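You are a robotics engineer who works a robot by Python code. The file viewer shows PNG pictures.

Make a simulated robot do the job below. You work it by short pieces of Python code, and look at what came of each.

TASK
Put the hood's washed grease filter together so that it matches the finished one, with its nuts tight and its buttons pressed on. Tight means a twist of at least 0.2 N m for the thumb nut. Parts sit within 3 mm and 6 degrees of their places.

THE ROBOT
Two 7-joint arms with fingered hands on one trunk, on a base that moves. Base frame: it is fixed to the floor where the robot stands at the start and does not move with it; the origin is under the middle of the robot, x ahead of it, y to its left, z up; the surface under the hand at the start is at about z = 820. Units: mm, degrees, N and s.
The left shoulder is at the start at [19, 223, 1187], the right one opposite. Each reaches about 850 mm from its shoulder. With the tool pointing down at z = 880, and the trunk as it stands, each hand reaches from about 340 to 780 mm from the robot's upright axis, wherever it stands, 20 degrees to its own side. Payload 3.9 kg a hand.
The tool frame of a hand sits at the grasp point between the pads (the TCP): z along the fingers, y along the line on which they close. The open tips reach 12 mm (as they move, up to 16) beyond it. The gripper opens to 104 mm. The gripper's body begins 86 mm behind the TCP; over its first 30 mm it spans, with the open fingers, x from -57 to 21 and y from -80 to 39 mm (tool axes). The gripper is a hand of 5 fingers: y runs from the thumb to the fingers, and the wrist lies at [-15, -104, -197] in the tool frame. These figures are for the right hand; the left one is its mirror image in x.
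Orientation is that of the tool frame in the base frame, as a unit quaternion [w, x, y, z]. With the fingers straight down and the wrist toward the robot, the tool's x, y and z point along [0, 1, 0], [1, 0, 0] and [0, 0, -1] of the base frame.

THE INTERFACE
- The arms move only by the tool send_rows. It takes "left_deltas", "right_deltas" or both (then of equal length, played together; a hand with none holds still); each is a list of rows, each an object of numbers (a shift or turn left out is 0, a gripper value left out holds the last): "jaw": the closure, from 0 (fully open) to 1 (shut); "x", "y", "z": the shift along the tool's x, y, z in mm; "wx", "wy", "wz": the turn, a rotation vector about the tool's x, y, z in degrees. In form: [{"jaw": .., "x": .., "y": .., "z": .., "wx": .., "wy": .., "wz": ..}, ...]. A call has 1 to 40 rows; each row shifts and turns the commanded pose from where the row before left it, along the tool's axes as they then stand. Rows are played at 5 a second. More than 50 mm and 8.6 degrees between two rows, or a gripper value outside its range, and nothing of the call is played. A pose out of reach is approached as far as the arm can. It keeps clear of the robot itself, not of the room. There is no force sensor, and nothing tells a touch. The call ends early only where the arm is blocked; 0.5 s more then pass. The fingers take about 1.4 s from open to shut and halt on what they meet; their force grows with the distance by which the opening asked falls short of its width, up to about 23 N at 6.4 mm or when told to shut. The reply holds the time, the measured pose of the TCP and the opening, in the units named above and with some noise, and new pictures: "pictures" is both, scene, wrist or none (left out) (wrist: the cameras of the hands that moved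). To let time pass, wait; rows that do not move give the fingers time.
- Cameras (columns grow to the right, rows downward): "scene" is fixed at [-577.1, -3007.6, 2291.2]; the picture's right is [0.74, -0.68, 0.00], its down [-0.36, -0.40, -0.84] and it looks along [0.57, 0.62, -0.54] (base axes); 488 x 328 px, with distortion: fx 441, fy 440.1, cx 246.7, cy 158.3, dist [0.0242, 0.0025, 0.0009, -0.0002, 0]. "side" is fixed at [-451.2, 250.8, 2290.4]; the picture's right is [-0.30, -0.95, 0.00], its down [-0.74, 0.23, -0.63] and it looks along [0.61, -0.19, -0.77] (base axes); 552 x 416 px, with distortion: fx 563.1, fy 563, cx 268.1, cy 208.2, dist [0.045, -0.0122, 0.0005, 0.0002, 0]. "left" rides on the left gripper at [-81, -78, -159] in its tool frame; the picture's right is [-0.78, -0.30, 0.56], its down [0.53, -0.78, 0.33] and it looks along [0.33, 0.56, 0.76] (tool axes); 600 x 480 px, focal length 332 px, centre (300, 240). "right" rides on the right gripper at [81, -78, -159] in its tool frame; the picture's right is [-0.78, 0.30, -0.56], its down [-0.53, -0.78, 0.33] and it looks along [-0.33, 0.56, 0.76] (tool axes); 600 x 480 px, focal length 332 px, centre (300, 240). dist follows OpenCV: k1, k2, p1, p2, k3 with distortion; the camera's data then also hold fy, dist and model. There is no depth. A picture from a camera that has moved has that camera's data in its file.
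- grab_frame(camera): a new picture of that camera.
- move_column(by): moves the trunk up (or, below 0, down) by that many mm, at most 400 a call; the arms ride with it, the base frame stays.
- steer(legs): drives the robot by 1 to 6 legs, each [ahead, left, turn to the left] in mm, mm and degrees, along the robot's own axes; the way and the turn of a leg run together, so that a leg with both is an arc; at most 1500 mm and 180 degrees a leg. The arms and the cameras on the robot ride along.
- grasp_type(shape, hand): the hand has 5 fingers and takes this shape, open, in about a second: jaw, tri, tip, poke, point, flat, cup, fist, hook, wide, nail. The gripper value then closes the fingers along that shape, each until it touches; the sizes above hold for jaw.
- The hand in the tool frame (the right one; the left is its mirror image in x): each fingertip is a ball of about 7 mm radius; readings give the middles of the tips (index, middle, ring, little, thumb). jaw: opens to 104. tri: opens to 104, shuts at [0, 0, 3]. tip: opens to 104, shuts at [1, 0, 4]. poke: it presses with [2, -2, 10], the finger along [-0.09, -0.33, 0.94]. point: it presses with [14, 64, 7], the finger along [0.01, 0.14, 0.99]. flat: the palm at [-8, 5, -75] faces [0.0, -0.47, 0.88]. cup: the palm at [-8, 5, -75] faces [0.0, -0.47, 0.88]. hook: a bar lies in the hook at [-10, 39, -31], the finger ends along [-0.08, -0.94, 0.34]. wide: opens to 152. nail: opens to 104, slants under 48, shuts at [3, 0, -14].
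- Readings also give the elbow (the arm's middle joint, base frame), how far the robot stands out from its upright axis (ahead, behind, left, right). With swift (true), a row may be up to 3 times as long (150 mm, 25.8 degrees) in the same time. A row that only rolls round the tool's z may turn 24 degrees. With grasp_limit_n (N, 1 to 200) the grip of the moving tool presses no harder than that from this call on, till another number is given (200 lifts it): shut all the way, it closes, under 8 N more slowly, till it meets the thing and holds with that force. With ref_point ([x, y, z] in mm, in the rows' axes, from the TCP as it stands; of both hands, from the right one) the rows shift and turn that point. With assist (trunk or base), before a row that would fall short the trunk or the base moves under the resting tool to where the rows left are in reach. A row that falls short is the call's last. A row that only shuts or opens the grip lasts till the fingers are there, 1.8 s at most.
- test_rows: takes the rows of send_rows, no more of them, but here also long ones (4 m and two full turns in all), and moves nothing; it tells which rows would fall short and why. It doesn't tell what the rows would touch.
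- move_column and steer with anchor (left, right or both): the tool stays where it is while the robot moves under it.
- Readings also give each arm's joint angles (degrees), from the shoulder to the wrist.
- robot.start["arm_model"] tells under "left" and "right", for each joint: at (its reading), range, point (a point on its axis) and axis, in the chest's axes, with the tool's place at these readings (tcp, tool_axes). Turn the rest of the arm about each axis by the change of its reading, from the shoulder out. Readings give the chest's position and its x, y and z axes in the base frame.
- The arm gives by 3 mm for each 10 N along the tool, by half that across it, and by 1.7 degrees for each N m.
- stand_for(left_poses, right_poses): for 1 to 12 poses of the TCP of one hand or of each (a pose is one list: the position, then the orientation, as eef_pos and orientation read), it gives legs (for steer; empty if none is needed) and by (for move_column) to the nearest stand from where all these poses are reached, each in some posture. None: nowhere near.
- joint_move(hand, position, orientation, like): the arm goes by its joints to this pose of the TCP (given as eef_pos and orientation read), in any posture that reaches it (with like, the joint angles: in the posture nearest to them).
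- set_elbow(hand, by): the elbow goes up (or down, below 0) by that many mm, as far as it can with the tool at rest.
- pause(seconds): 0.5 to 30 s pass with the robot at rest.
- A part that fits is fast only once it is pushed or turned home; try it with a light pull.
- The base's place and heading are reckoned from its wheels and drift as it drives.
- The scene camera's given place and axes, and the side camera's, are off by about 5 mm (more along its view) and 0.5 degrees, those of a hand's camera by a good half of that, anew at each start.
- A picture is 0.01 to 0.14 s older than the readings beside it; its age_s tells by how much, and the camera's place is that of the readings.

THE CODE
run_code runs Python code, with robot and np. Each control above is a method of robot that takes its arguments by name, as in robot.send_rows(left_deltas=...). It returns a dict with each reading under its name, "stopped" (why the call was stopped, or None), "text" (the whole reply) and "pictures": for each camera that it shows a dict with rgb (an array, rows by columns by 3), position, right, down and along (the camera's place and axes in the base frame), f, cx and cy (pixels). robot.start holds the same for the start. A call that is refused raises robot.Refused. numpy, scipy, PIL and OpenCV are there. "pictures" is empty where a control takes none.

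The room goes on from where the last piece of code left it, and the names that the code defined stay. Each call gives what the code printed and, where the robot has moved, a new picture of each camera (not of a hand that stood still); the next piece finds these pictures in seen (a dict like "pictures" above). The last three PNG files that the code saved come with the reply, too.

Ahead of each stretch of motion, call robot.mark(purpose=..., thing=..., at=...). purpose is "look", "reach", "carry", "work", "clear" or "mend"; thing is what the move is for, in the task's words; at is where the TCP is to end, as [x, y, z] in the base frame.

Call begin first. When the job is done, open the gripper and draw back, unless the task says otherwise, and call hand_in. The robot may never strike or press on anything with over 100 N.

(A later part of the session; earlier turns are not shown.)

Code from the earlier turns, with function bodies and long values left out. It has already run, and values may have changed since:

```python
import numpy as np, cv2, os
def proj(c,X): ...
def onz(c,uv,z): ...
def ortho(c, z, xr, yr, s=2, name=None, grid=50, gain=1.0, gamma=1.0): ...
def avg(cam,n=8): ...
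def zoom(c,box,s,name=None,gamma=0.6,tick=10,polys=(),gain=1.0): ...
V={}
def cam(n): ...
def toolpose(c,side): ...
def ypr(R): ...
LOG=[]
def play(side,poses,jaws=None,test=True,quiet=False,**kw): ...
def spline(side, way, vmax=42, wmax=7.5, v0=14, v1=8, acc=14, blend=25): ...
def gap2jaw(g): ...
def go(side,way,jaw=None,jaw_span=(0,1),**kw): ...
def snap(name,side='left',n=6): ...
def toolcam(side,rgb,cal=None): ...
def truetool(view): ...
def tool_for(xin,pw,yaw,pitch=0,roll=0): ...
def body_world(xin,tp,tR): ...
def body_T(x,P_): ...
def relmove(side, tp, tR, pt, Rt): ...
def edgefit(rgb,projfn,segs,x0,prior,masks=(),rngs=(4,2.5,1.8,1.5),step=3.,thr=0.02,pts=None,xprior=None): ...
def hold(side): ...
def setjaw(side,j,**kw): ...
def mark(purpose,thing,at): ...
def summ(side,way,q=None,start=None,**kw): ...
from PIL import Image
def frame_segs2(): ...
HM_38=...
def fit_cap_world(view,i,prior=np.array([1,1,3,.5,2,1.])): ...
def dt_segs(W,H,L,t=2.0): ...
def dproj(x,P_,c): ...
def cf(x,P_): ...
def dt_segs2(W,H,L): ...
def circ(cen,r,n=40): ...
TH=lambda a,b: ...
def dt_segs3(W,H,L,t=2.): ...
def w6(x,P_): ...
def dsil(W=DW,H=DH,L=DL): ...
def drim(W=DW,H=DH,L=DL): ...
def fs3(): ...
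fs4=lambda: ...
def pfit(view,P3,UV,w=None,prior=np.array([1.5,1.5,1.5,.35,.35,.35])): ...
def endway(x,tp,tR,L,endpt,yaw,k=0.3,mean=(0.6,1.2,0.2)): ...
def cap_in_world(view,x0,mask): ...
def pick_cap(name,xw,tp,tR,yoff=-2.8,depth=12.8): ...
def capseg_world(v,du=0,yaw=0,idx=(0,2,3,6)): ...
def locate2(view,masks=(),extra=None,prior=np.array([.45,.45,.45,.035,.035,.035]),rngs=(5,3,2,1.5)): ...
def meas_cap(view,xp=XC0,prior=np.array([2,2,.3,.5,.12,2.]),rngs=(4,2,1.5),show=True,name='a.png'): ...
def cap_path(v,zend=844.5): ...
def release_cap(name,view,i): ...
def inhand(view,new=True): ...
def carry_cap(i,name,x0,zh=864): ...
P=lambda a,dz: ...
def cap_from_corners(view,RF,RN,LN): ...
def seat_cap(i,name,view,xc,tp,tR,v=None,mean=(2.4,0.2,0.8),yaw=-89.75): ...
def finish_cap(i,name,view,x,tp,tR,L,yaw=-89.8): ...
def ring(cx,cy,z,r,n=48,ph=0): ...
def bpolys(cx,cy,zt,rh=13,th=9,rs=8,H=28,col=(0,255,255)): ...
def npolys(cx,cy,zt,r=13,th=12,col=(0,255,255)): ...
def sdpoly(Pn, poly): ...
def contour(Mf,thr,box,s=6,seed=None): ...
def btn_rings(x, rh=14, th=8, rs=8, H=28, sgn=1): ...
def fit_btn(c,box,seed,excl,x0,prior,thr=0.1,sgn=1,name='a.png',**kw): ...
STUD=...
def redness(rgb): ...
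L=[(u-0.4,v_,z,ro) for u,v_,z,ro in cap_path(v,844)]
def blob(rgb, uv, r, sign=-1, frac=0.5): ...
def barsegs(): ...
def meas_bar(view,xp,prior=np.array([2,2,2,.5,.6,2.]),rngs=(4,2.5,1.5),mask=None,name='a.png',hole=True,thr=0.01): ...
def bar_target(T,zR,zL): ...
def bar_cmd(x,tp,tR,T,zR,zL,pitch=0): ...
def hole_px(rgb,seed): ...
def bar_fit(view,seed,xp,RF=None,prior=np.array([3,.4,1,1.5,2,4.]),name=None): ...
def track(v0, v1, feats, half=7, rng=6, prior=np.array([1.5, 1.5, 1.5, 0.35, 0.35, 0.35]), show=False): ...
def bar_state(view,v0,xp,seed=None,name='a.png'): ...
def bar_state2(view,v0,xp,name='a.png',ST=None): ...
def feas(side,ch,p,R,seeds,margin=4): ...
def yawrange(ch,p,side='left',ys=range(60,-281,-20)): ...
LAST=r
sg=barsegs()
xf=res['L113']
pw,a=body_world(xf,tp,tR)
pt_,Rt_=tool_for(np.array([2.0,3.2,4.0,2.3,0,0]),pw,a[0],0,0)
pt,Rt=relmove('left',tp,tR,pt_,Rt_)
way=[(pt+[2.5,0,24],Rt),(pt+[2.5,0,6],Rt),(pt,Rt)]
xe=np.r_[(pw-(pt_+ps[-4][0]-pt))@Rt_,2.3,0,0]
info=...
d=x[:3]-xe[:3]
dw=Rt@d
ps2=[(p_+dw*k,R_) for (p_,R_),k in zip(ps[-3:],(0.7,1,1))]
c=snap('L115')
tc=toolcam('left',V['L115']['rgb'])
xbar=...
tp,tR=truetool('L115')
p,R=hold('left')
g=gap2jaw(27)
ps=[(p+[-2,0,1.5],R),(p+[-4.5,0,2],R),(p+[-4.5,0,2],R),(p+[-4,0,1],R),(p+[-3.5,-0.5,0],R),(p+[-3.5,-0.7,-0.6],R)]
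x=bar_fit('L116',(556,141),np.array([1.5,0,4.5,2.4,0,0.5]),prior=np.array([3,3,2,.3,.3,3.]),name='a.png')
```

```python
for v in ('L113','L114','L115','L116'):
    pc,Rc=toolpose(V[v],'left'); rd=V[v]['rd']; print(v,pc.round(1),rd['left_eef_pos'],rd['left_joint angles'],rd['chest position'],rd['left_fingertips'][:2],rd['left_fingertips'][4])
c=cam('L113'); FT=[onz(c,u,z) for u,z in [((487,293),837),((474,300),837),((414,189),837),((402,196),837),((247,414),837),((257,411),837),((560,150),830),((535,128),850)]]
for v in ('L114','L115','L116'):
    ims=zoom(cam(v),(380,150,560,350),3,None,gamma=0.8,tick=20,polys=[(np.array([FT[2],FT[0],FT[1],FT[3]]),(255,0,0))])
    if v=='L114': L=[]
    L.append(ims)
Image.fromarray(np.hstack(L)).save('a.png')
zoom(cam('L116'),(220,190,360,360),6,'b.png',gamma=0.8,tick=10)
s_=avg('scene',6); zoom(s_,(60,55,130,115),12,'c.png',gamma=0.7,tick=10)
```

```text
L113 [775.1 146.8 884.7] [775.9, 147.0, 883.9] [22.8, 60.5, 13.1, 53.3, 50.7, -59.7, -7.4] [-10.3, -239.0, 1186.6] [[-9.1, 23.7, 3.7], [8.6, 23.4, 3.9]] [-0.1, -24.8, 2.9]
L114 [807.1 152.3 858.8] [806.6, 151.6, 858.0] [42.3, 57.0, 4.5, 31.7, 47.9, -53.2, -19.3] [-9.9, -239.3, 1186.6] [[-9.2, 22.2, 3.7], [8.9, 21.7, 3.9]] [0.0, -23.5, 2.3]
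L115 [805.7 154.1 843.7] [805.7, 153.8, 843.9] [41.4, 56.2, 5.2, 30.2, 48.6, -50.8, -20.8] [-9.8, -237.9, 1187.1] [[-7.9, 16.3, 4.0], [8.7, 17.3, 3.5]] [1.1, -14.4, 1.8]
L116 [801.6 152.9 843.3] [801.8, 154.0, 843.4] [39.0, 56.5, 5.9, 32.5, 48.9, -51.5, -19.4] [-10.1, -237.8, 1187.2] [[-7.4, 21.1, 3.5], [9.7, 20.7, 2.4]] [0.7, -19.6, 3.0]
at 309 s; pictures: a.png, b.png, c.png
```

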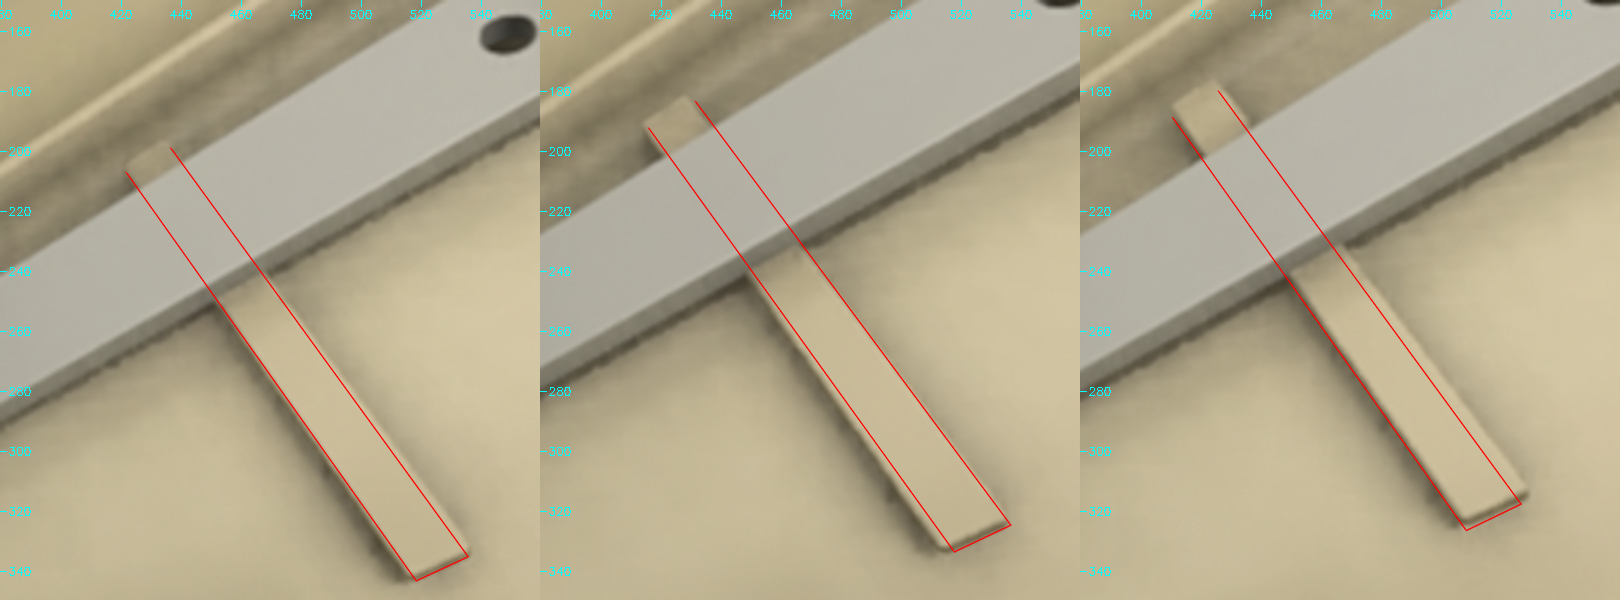

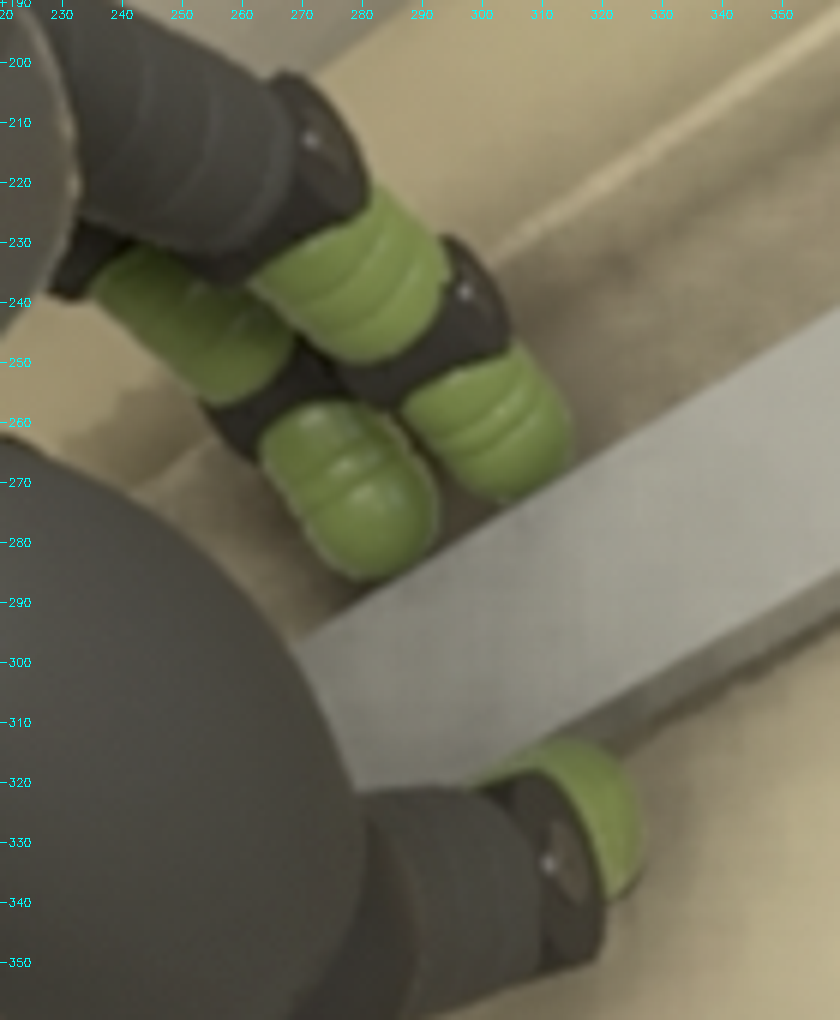

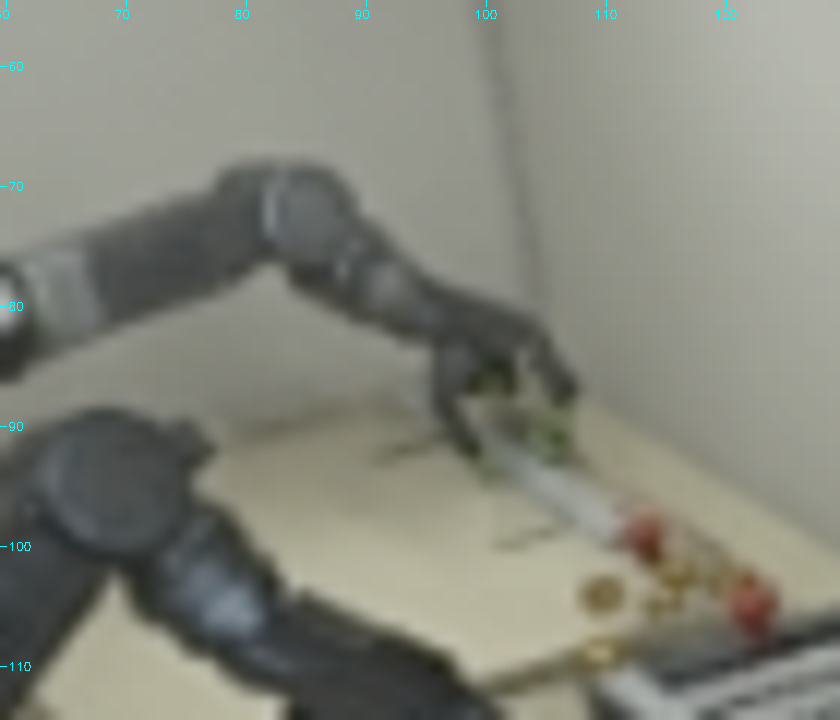

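```python
p,R=hold('left'); r=play('left',[(p+[0.3,-0.5,-1.5],R),(p+[0.4,-0.8,-2.6],R)]); snap('L117',n=4); print(r['chest position'])
x=bar_fit('L117',(556,141),np.array([1.5,-0.5,4.5,2.4,0,0.5]),prior=np.array([3,3,2,.3,.3,3.]),name=None)
zoom(cam('L117'),(220,190,360,360),6,'b.png',gamma=0.8,tick=10)
```

```text
t 309.7 stop None | cmd [801.2 152.5 837.7] [-0.9 -2.3  0. ] | cam-tcp [802.4 151.9 842.2] [-1.12 -2.72 -0.01] | read [803.3, 153.1, 842.3] gap 26.9
   q [39.0, 56.3, 6.0, 32.4, 49.0, -51.0, -19.6] elbow [397.0, 88.9, 1055.1] chest z 1187.2 tips [[-7.4, 21.1, 3.5], [10.0, 20.6, 1.8], [24.2, -6.3, -63.1], [36.1, -7.1, -68.8], [0.9, -20.2, 3.0]]
   !! left joints allow a turn about the tool's z of [10.0, -70.0]
[-10.8, -238.2, 1187.2]
hole [555.8 145.6] bar [ 1.38 -0.78  6.34  2.45  0.12  0.53] [(63, 0.03), (81, -0.03), (6, 0.01), [-0.0, 0.1]]
at 310 s; pictures: scene, side, b.png
```

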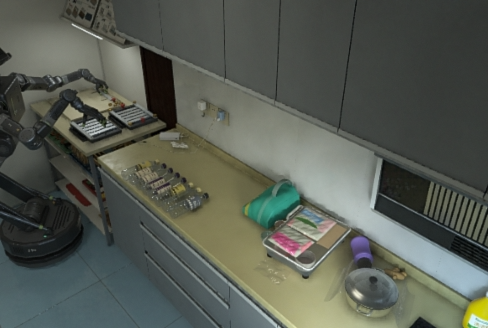

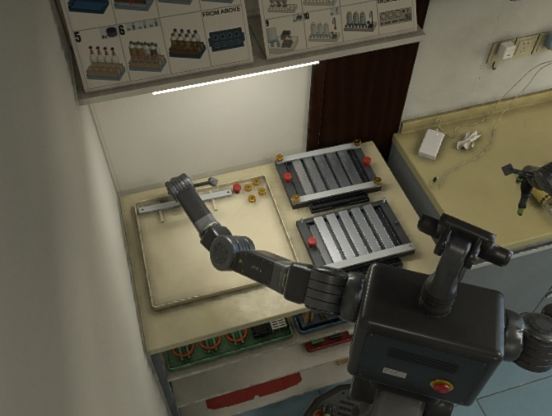

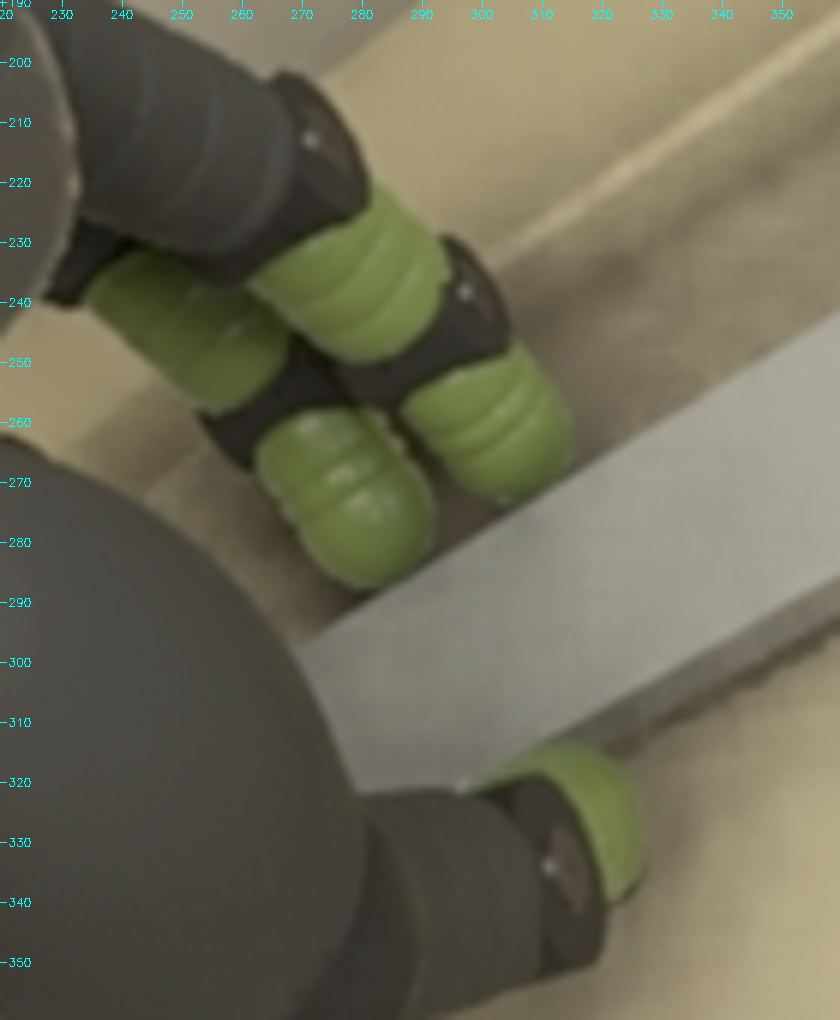

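```python
p,R=hold('left'); mark('mend','clamp bar',[p[0]-8,p[1],840.6])
r=play('left',[(np.r_[p[:2]+[-1.5,0],841],R),(np.r_[p[:2]+[-5,0],842.5],R),(np.r_[p[:2]+[-8,0],842],R),(np.r_[p[:2]+[-8,0],840.6],R)]); snap('L118',n=4); print(r['chest position'])
x=bar_fit('L118',(551,135),np.array([1.5,3.5,4.5,2.4,0,0.5]),prior=np.array([3,3,2,.3,.3,3.]),name='a.png')
zoom(cam('L118'),(220,190,360,360),6,'b.png',gamma=0.8,tick=10)
```

```text
t 310.9 stop None | cmd [793.2 152.5 840.6] [-0.9 -2.3  0. ] | cam-tcp [794.3 152.7 842.1] [-1.09 -2.16 -0.06] | read [792.3, 153.3, 842.0] gap 27.3
   q [33.5, 57.0, 7.8, 38.0, 49.7, -52.7, -16.2] elbow [383.8, 93.1, 1045.8] chest z 1188.1 tips [[-8.7, 19.9, 3.9], [8.6, 20.1, 2.6], [24.2, -6.3, -63.1], [36.1, -7.1, -68.8], [0.9, -20.2, 3.0]]
   !! left joints allow a turn about the tool's z of [10.0, -70.0]
[-9.4, -237.8, 1188.1]
hole [551.1 134.7] bar [ 0.22  2.6   4.27  2.37 -0.05  0.03] [(37, -0.02), (18, 0.05), (5, -0.35), [0.1, 0.1]]
at 311 s; pictures: scene, left, side, a.png, b.png
```

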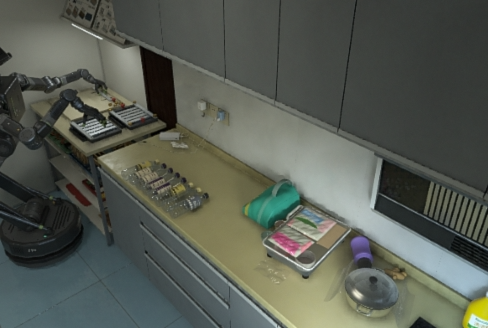

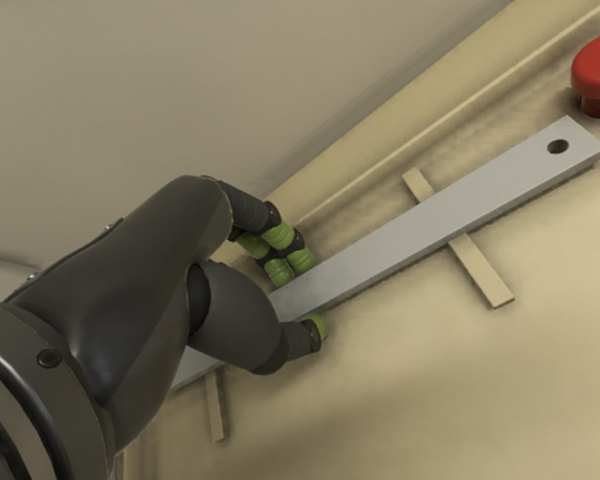

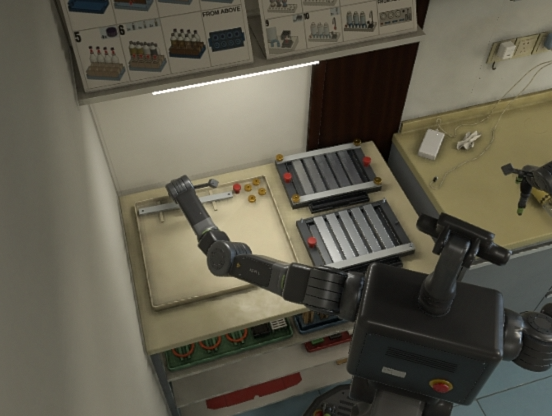

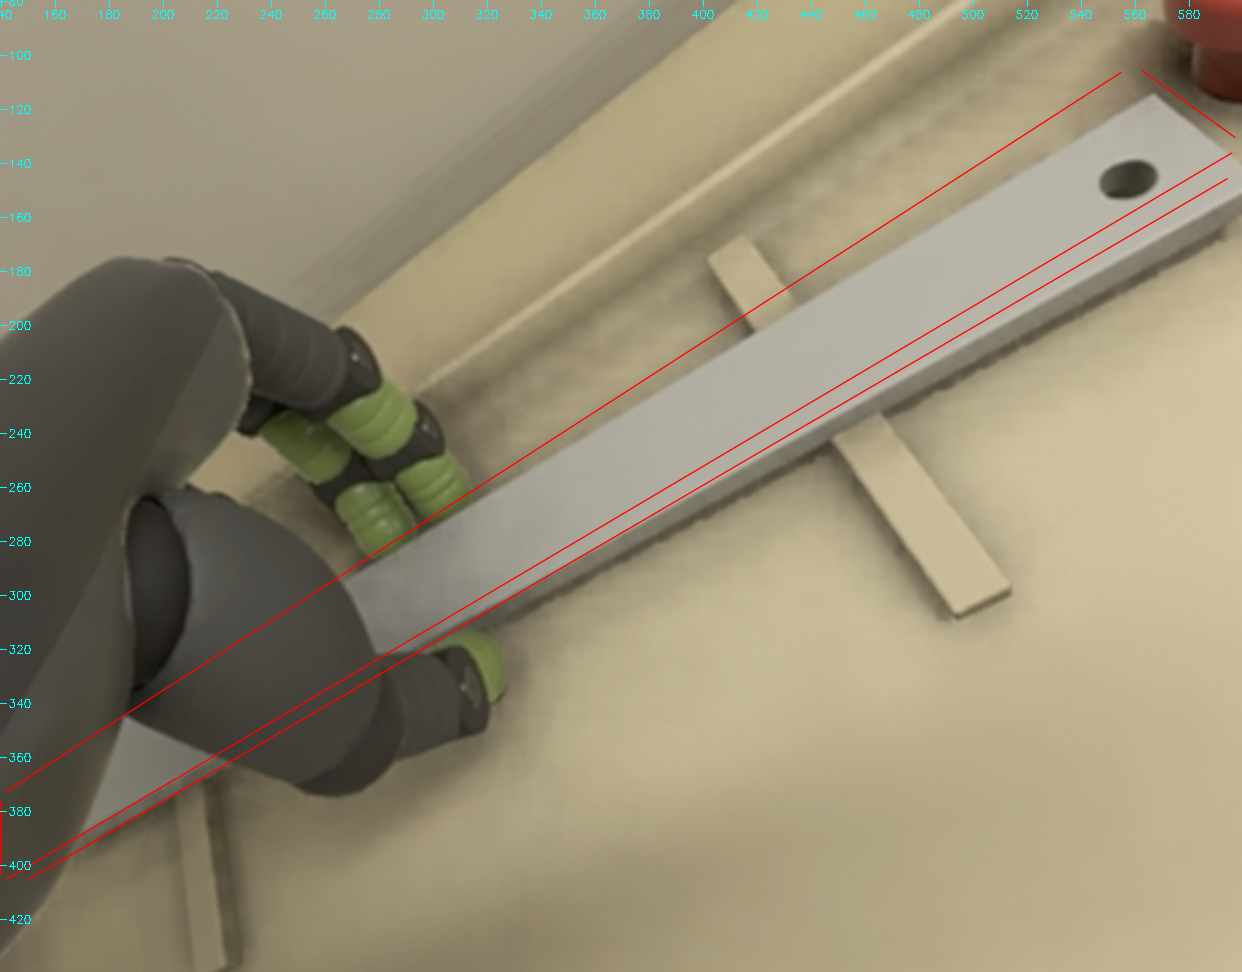

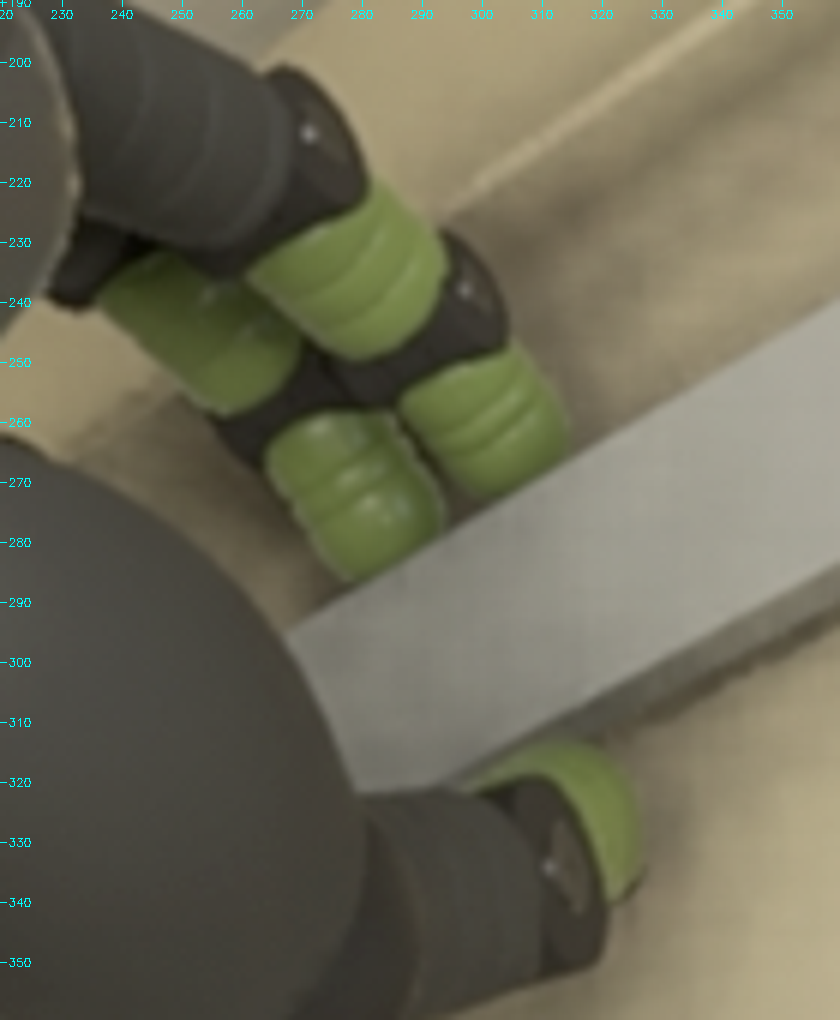

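```python
x=bar_fit('L118',(556,144),np.array([1.5,0,5,2.4,0,1]),RF=(567.3,114),prior=np.array([3,3,2,.3,.3,3.]),name='a.png')
tp,tR=truetool('L118'); print(body_world(x,tp,tR))
```

```text
hole [557.6 146.2] bar [1.75 0.33 4.97 2.33 0.05 1.54] [(56, -0.05), (79, 0.01), (6, 0.06), [-0.3, 0.2, -0.7, 0.2]]
(array([794.81473664, 154.46816055, 837.09513871]), array([-2.62988777,  0.16912079,  0.01613688]))
at 311 s; pictures: a.png
```

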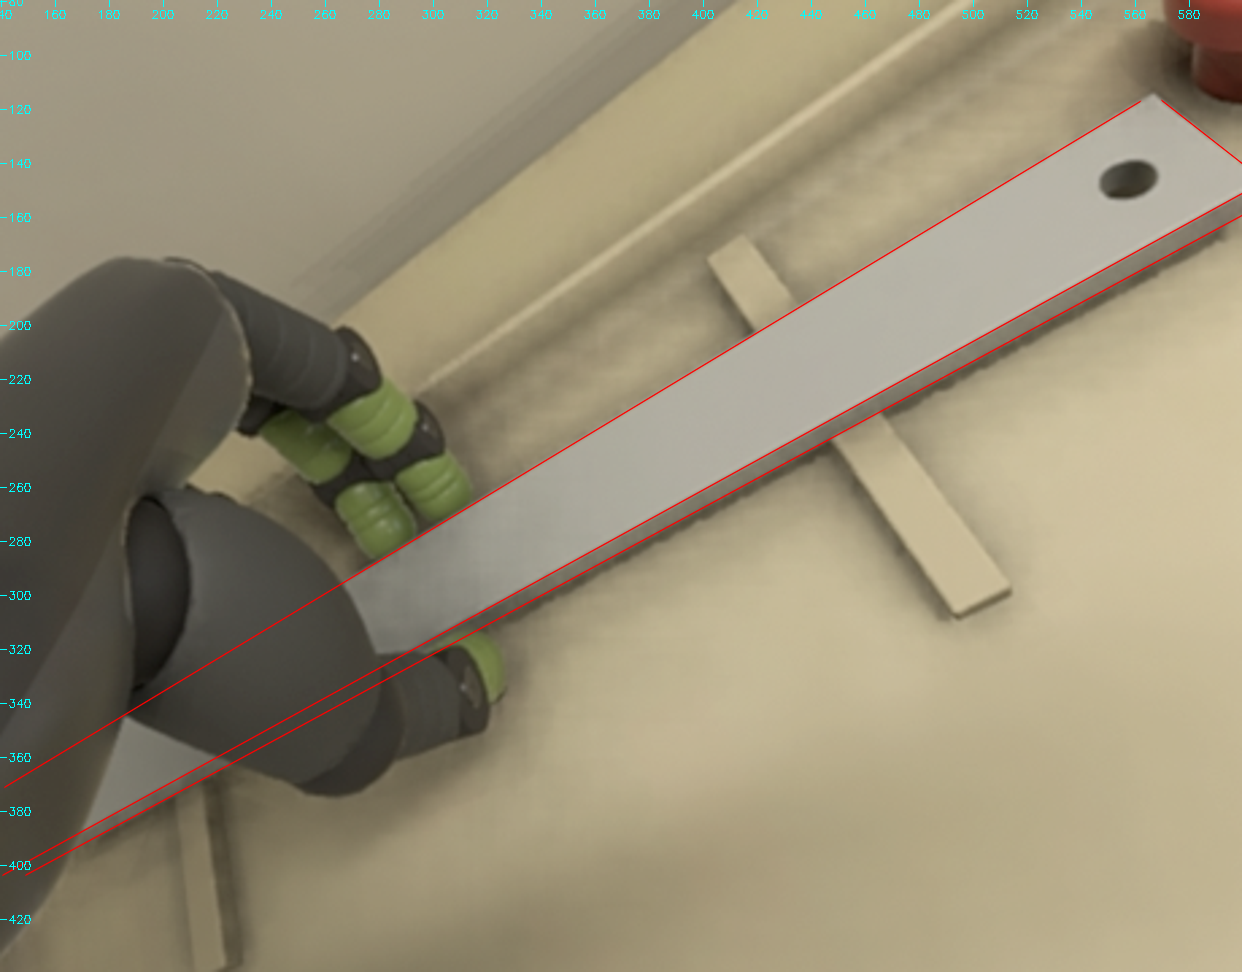

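```python
p,R=hold('left'); mark('reach','clamp bar',p+[0,0,-1.3])
r=play('left',[(p+[0,0,-1.3],R),(p+[0,0,-1.3],R)],[None,1.0],grasp_limit_n=200); snap('L119',n=4)
xbar=bar_fit('L119',(557,143),np.array([1.7,-1,4.3,2.3,0,1]),prior=np.array([3,3,2,.3,.3,3.]),name='a.png')
zoom(cam('L119'),(240,220,360,360),7,'b.png',gamma=0.8,tick=10)
```

```text
t 311.9 stop None | cmd [793.2 152.5 839.3] [-0.9 -2.3  0. ] | cam-tcp [794.9 152.5 840.8] [-1.16 -2.08 -0.07] | read [793.8, 153.0, 839.2] gap 19.3
   q [34.0, 56.8, 7.6, 37.3, 49.6, -52.4, -16.6] elbow [387.7, 93.8, 1049.3] chest z 1188.1 tips [[-8.9, 16.9, 3.7], [8.8, 17.6, 3.7], [24.8, -6.8, -55.9], [36.1, -7.7, -63.7], [0.3, -17.8, 3.0]]
   !! left joints allow a turn about the tool's z of [10.0, -70.0]
hole [559.  144.9] bar [ 1.43 -0.58  3.83  2.23  0.01  1.35] [(57, -0.02), (79, 0.02), (6, 0.01), [-0.2, 0.1]]
at 312 s; pictures: scene, left, side, a.png, b.png
```

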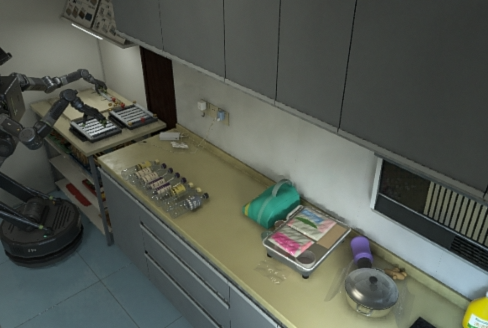

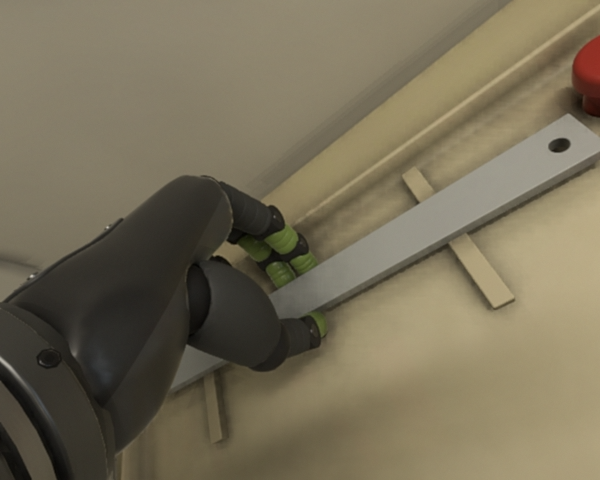

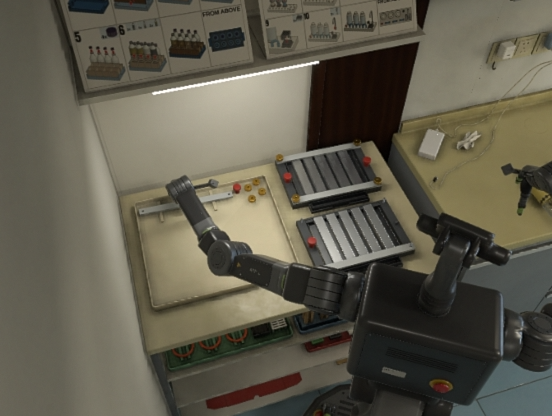

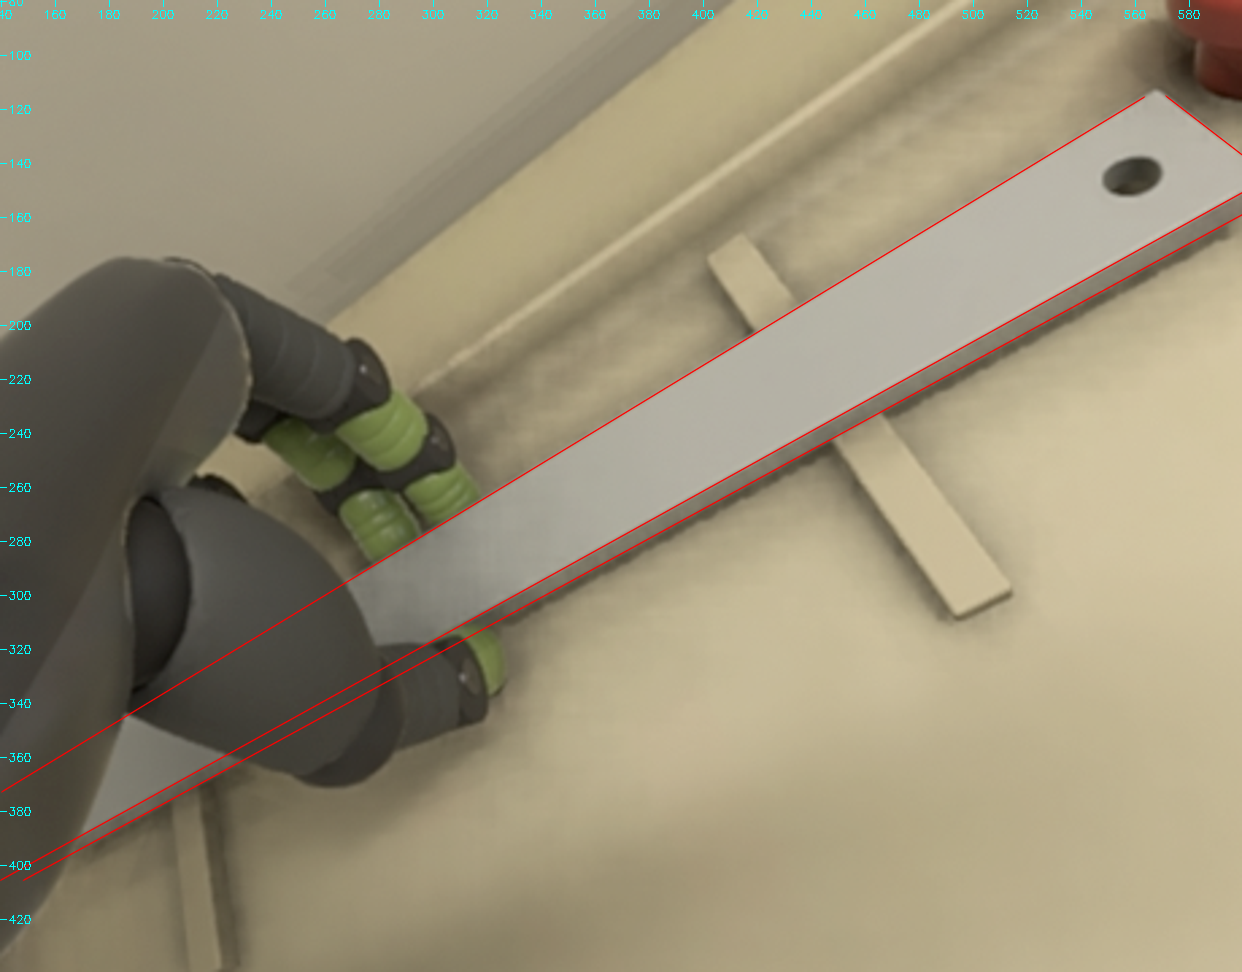

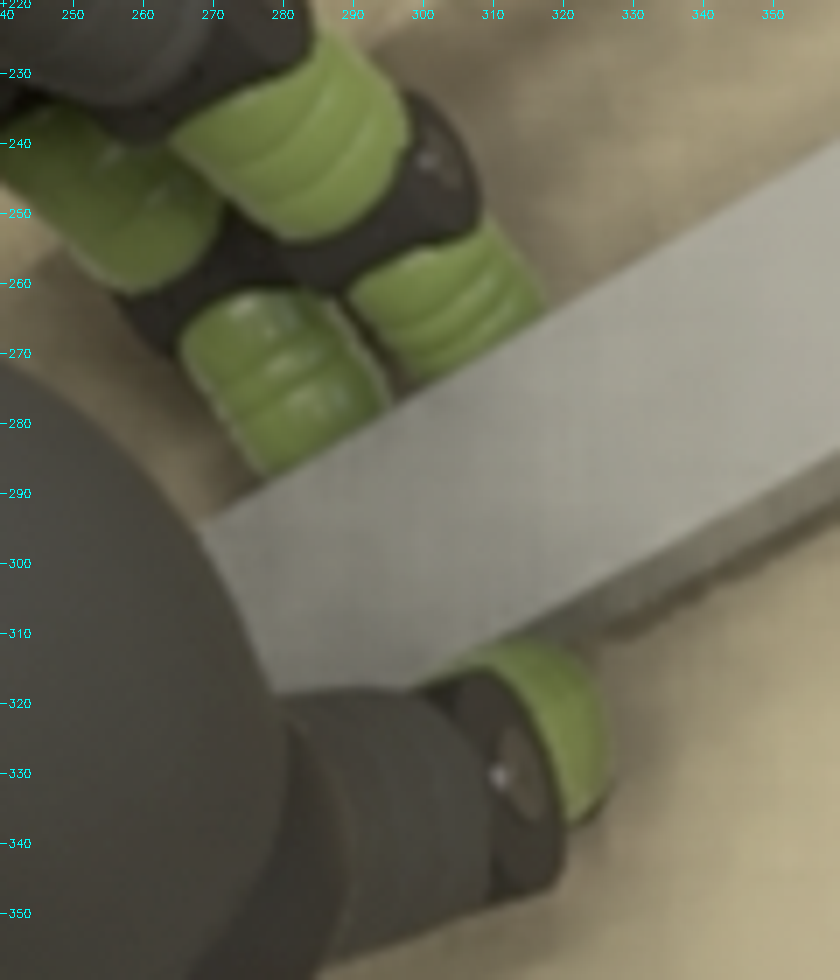

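```python
p,R=hold('left')
SF=(STUD['FL']+STUD['FR'])/2; yawF=np.degrees(np.arctan2(-(STUD['FL'][0]-STUD['FR'][0]),STUD['FL'][1]-STUD['FR'][1])); print(SF,yawF)
pt,Rt=tool_for(xbar*np.array([1,1,1,1,0,0])+[0,0,0.8,0,0,1.0],SF+[19,0,10],yawF,0,1.2); pt=pt+[0,0,-0.5]
mark('carry','clamp bar',pt)
r=go('left',[(p+[-1,1,24],R)],v0=3,acc=2,v1=6,vmax=8,quiet=True)
snap('L120',n=3); x1=bar_fit('L120',(557,143),xbar,prior=np.array([3,.5,2,1,2,4.]))
assert abs(x1[2]-xbar[2])<2.0 and abs(x1[4]-xbar[4])<2, 'shifted'
way=[(np.r_[p[:2]+[-8,-3],902],R),(np.r_[pt[:2]+[8,3],902],Rt),(pt,Rt)]
summ('left',way)
r=go('left',way,v0=7,acc=6,v1=4,vmax=34,blend=14)
c=snap('L121'); zoom(c,(0,0,600,480),2,'c.png',gamma=0.7,tick=50)
zoom(c,(490,85,600,220),8,'a.png',gamma=0.7,tick=10); zoom(c,(145,335,265,450),9,'b.png',gamma=0.7,tick=10)
```

```text
[ 594.35 -332.6   870.8 ] -0.21658095284837486
hole [560.2 141.3] bar [ 1.36 -0.4   2.36  2.33 -0.9   1.74] [(54, 0.02), (72, 0.01), (5, -0.01), [0.1, 0.1]]
rows 16 max y 129.0 end [374. -80. 952.] clear wall,table,chest [141.  37.  93.] jm 16.0 err 0.0 [ 38.  23. -28.  96.   2. -98.  54.]
t 319.0 stop None | cmd [ 613.8 -334.1  884.9] [ 0.7 -2.3  1.2] | cam-tcp [ 614.5 -334.2  885.3] [ 0.68 -2.67  1.27] | read [614.5, -332.6, 884.2] gap 0.1
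   q [37.2, 22.4, -26.0, 97.1, 1.1, -98.0, 52.5] elbow [372.0, -82.5, 947.6] chest z 1187.8 tips [[-9.5, -0.2, 2.5], [9.9, -7.1, -1.9], [25.5, -4.1, -65.6], [37.0, -5.1, -69.9], [0.2, 10.7, -3.1]]
   !! left joints allow a turn about the tool's z of [170.0, -120.0]
at 320 s; pictures: scene, left, side, c.png, a.png, b.png
```

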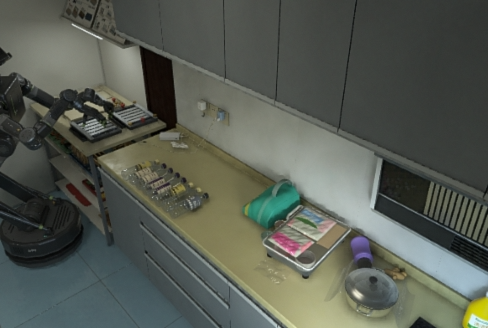

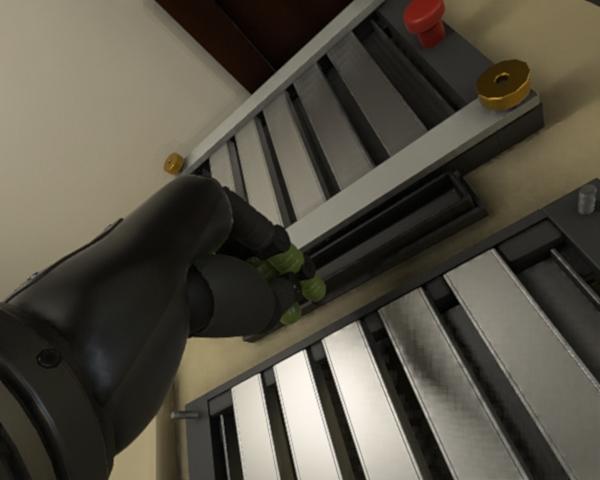

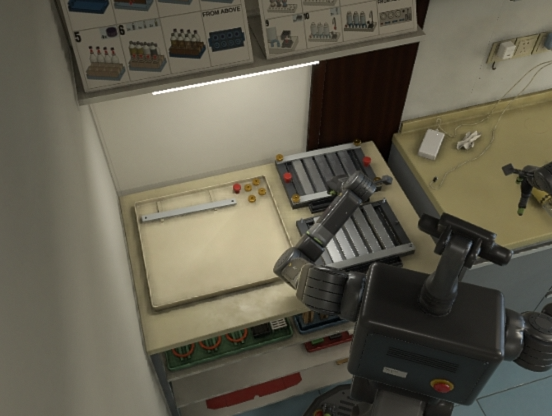

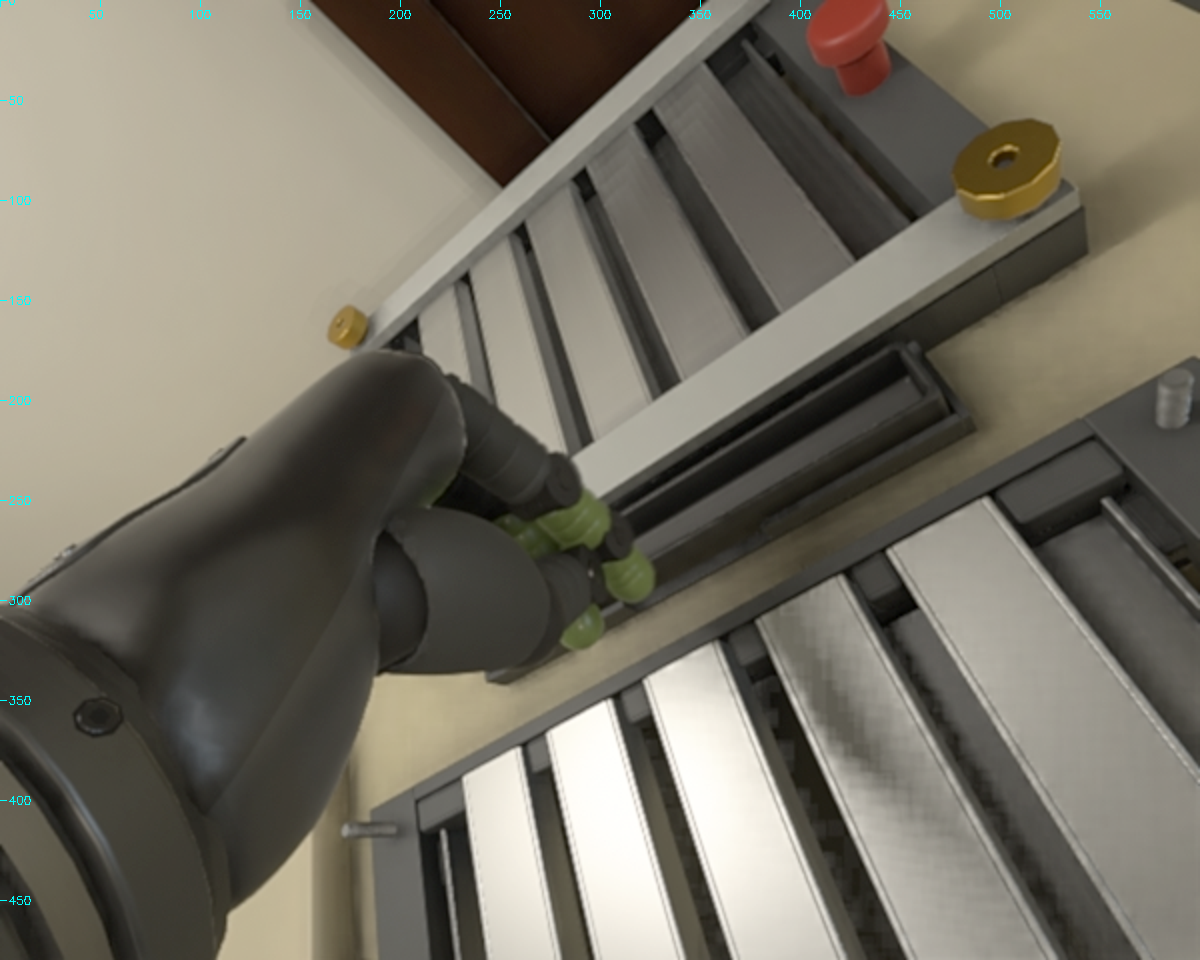

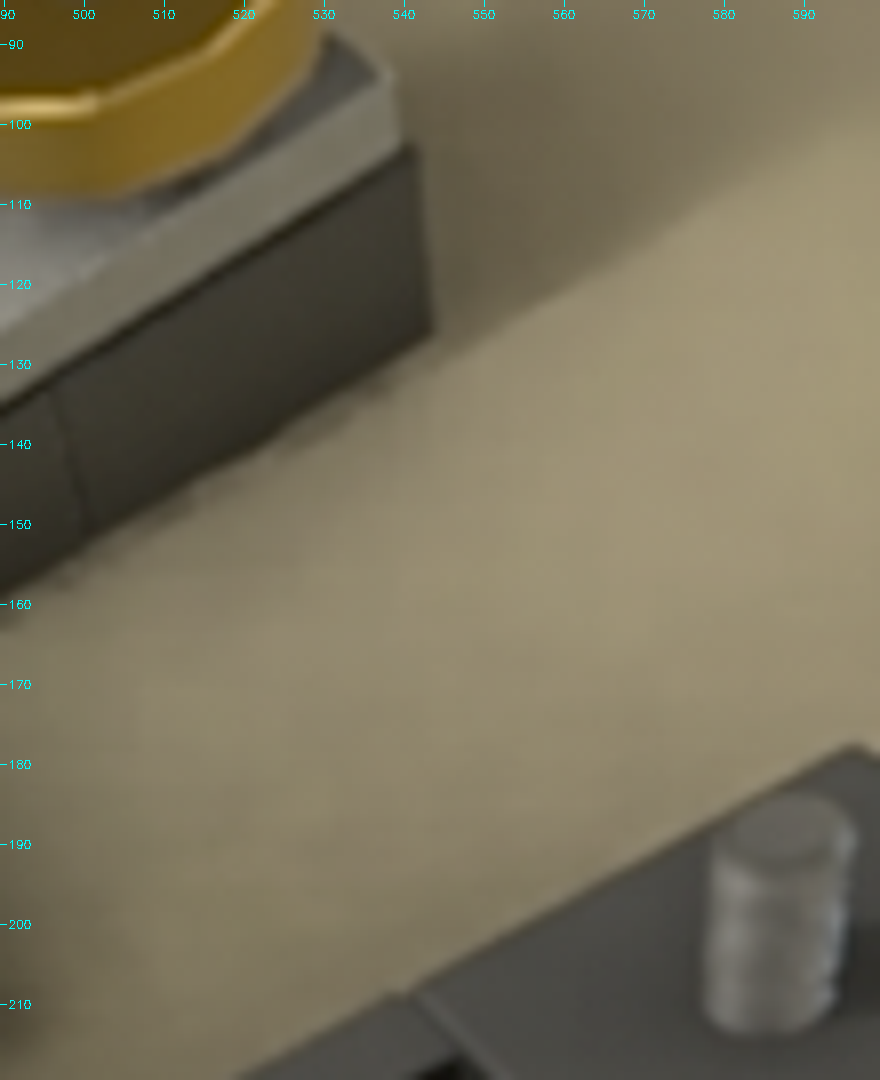

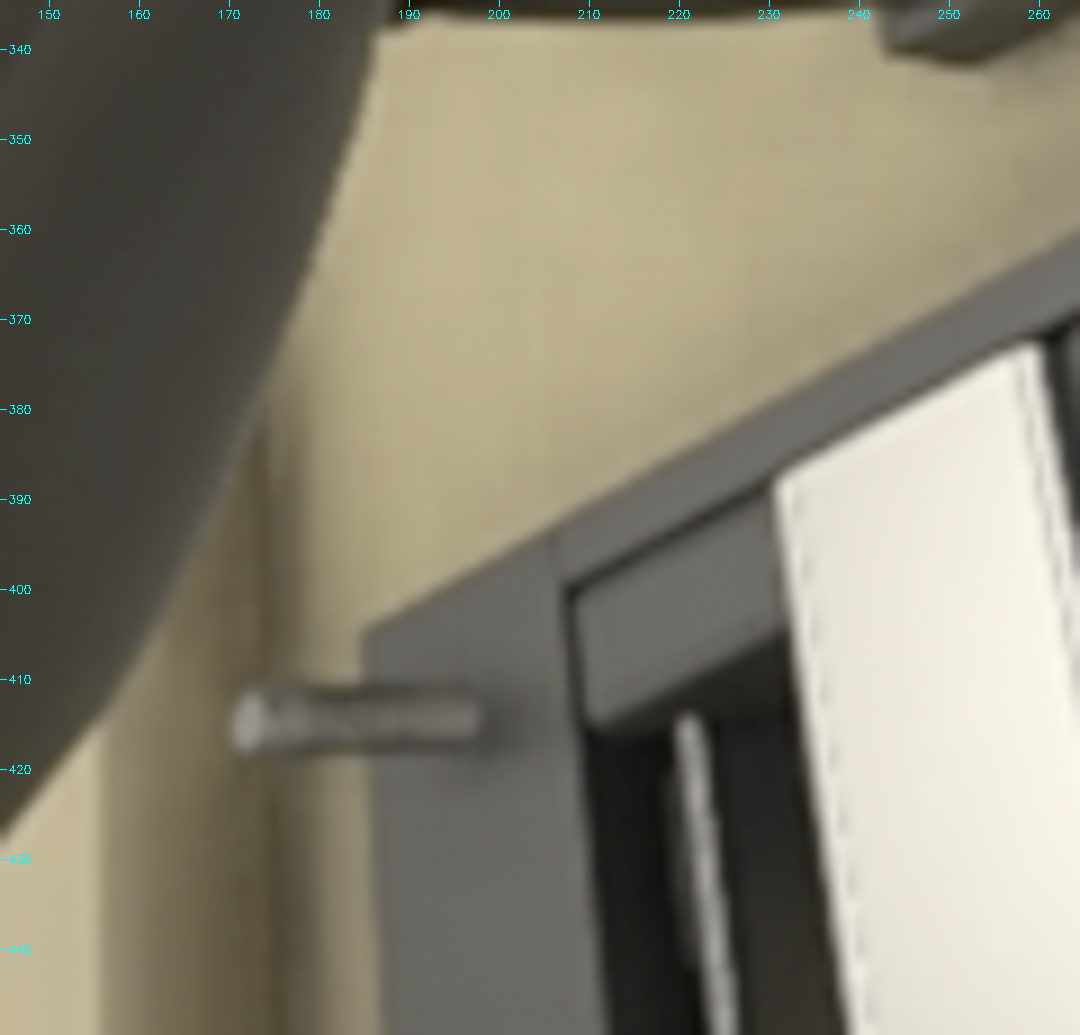

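```python
s_=avg('side',8); zoom(s_,(125,165,285,245),8,'a.png',gamma=0.8,tick=10)
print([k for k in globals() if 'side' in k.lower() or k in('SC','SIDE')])
ims=[zoom(cam(v),(250,225,350,345),5,None,gamma=0.7,tick=20) for v in ('L119','L120')]
Image.fromarray(np.hstack(ims)).save('b.png'); print(V['L120']['rd']['left_finger_gap'],V['L120']['rd']['left_fingertips'])
```

```text
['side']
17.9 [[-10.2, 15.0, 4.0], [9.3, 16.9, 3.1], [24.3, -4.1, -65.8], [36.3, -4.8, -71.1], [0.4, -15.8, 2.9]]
at 320 s; pictures: a.png, b.png
```

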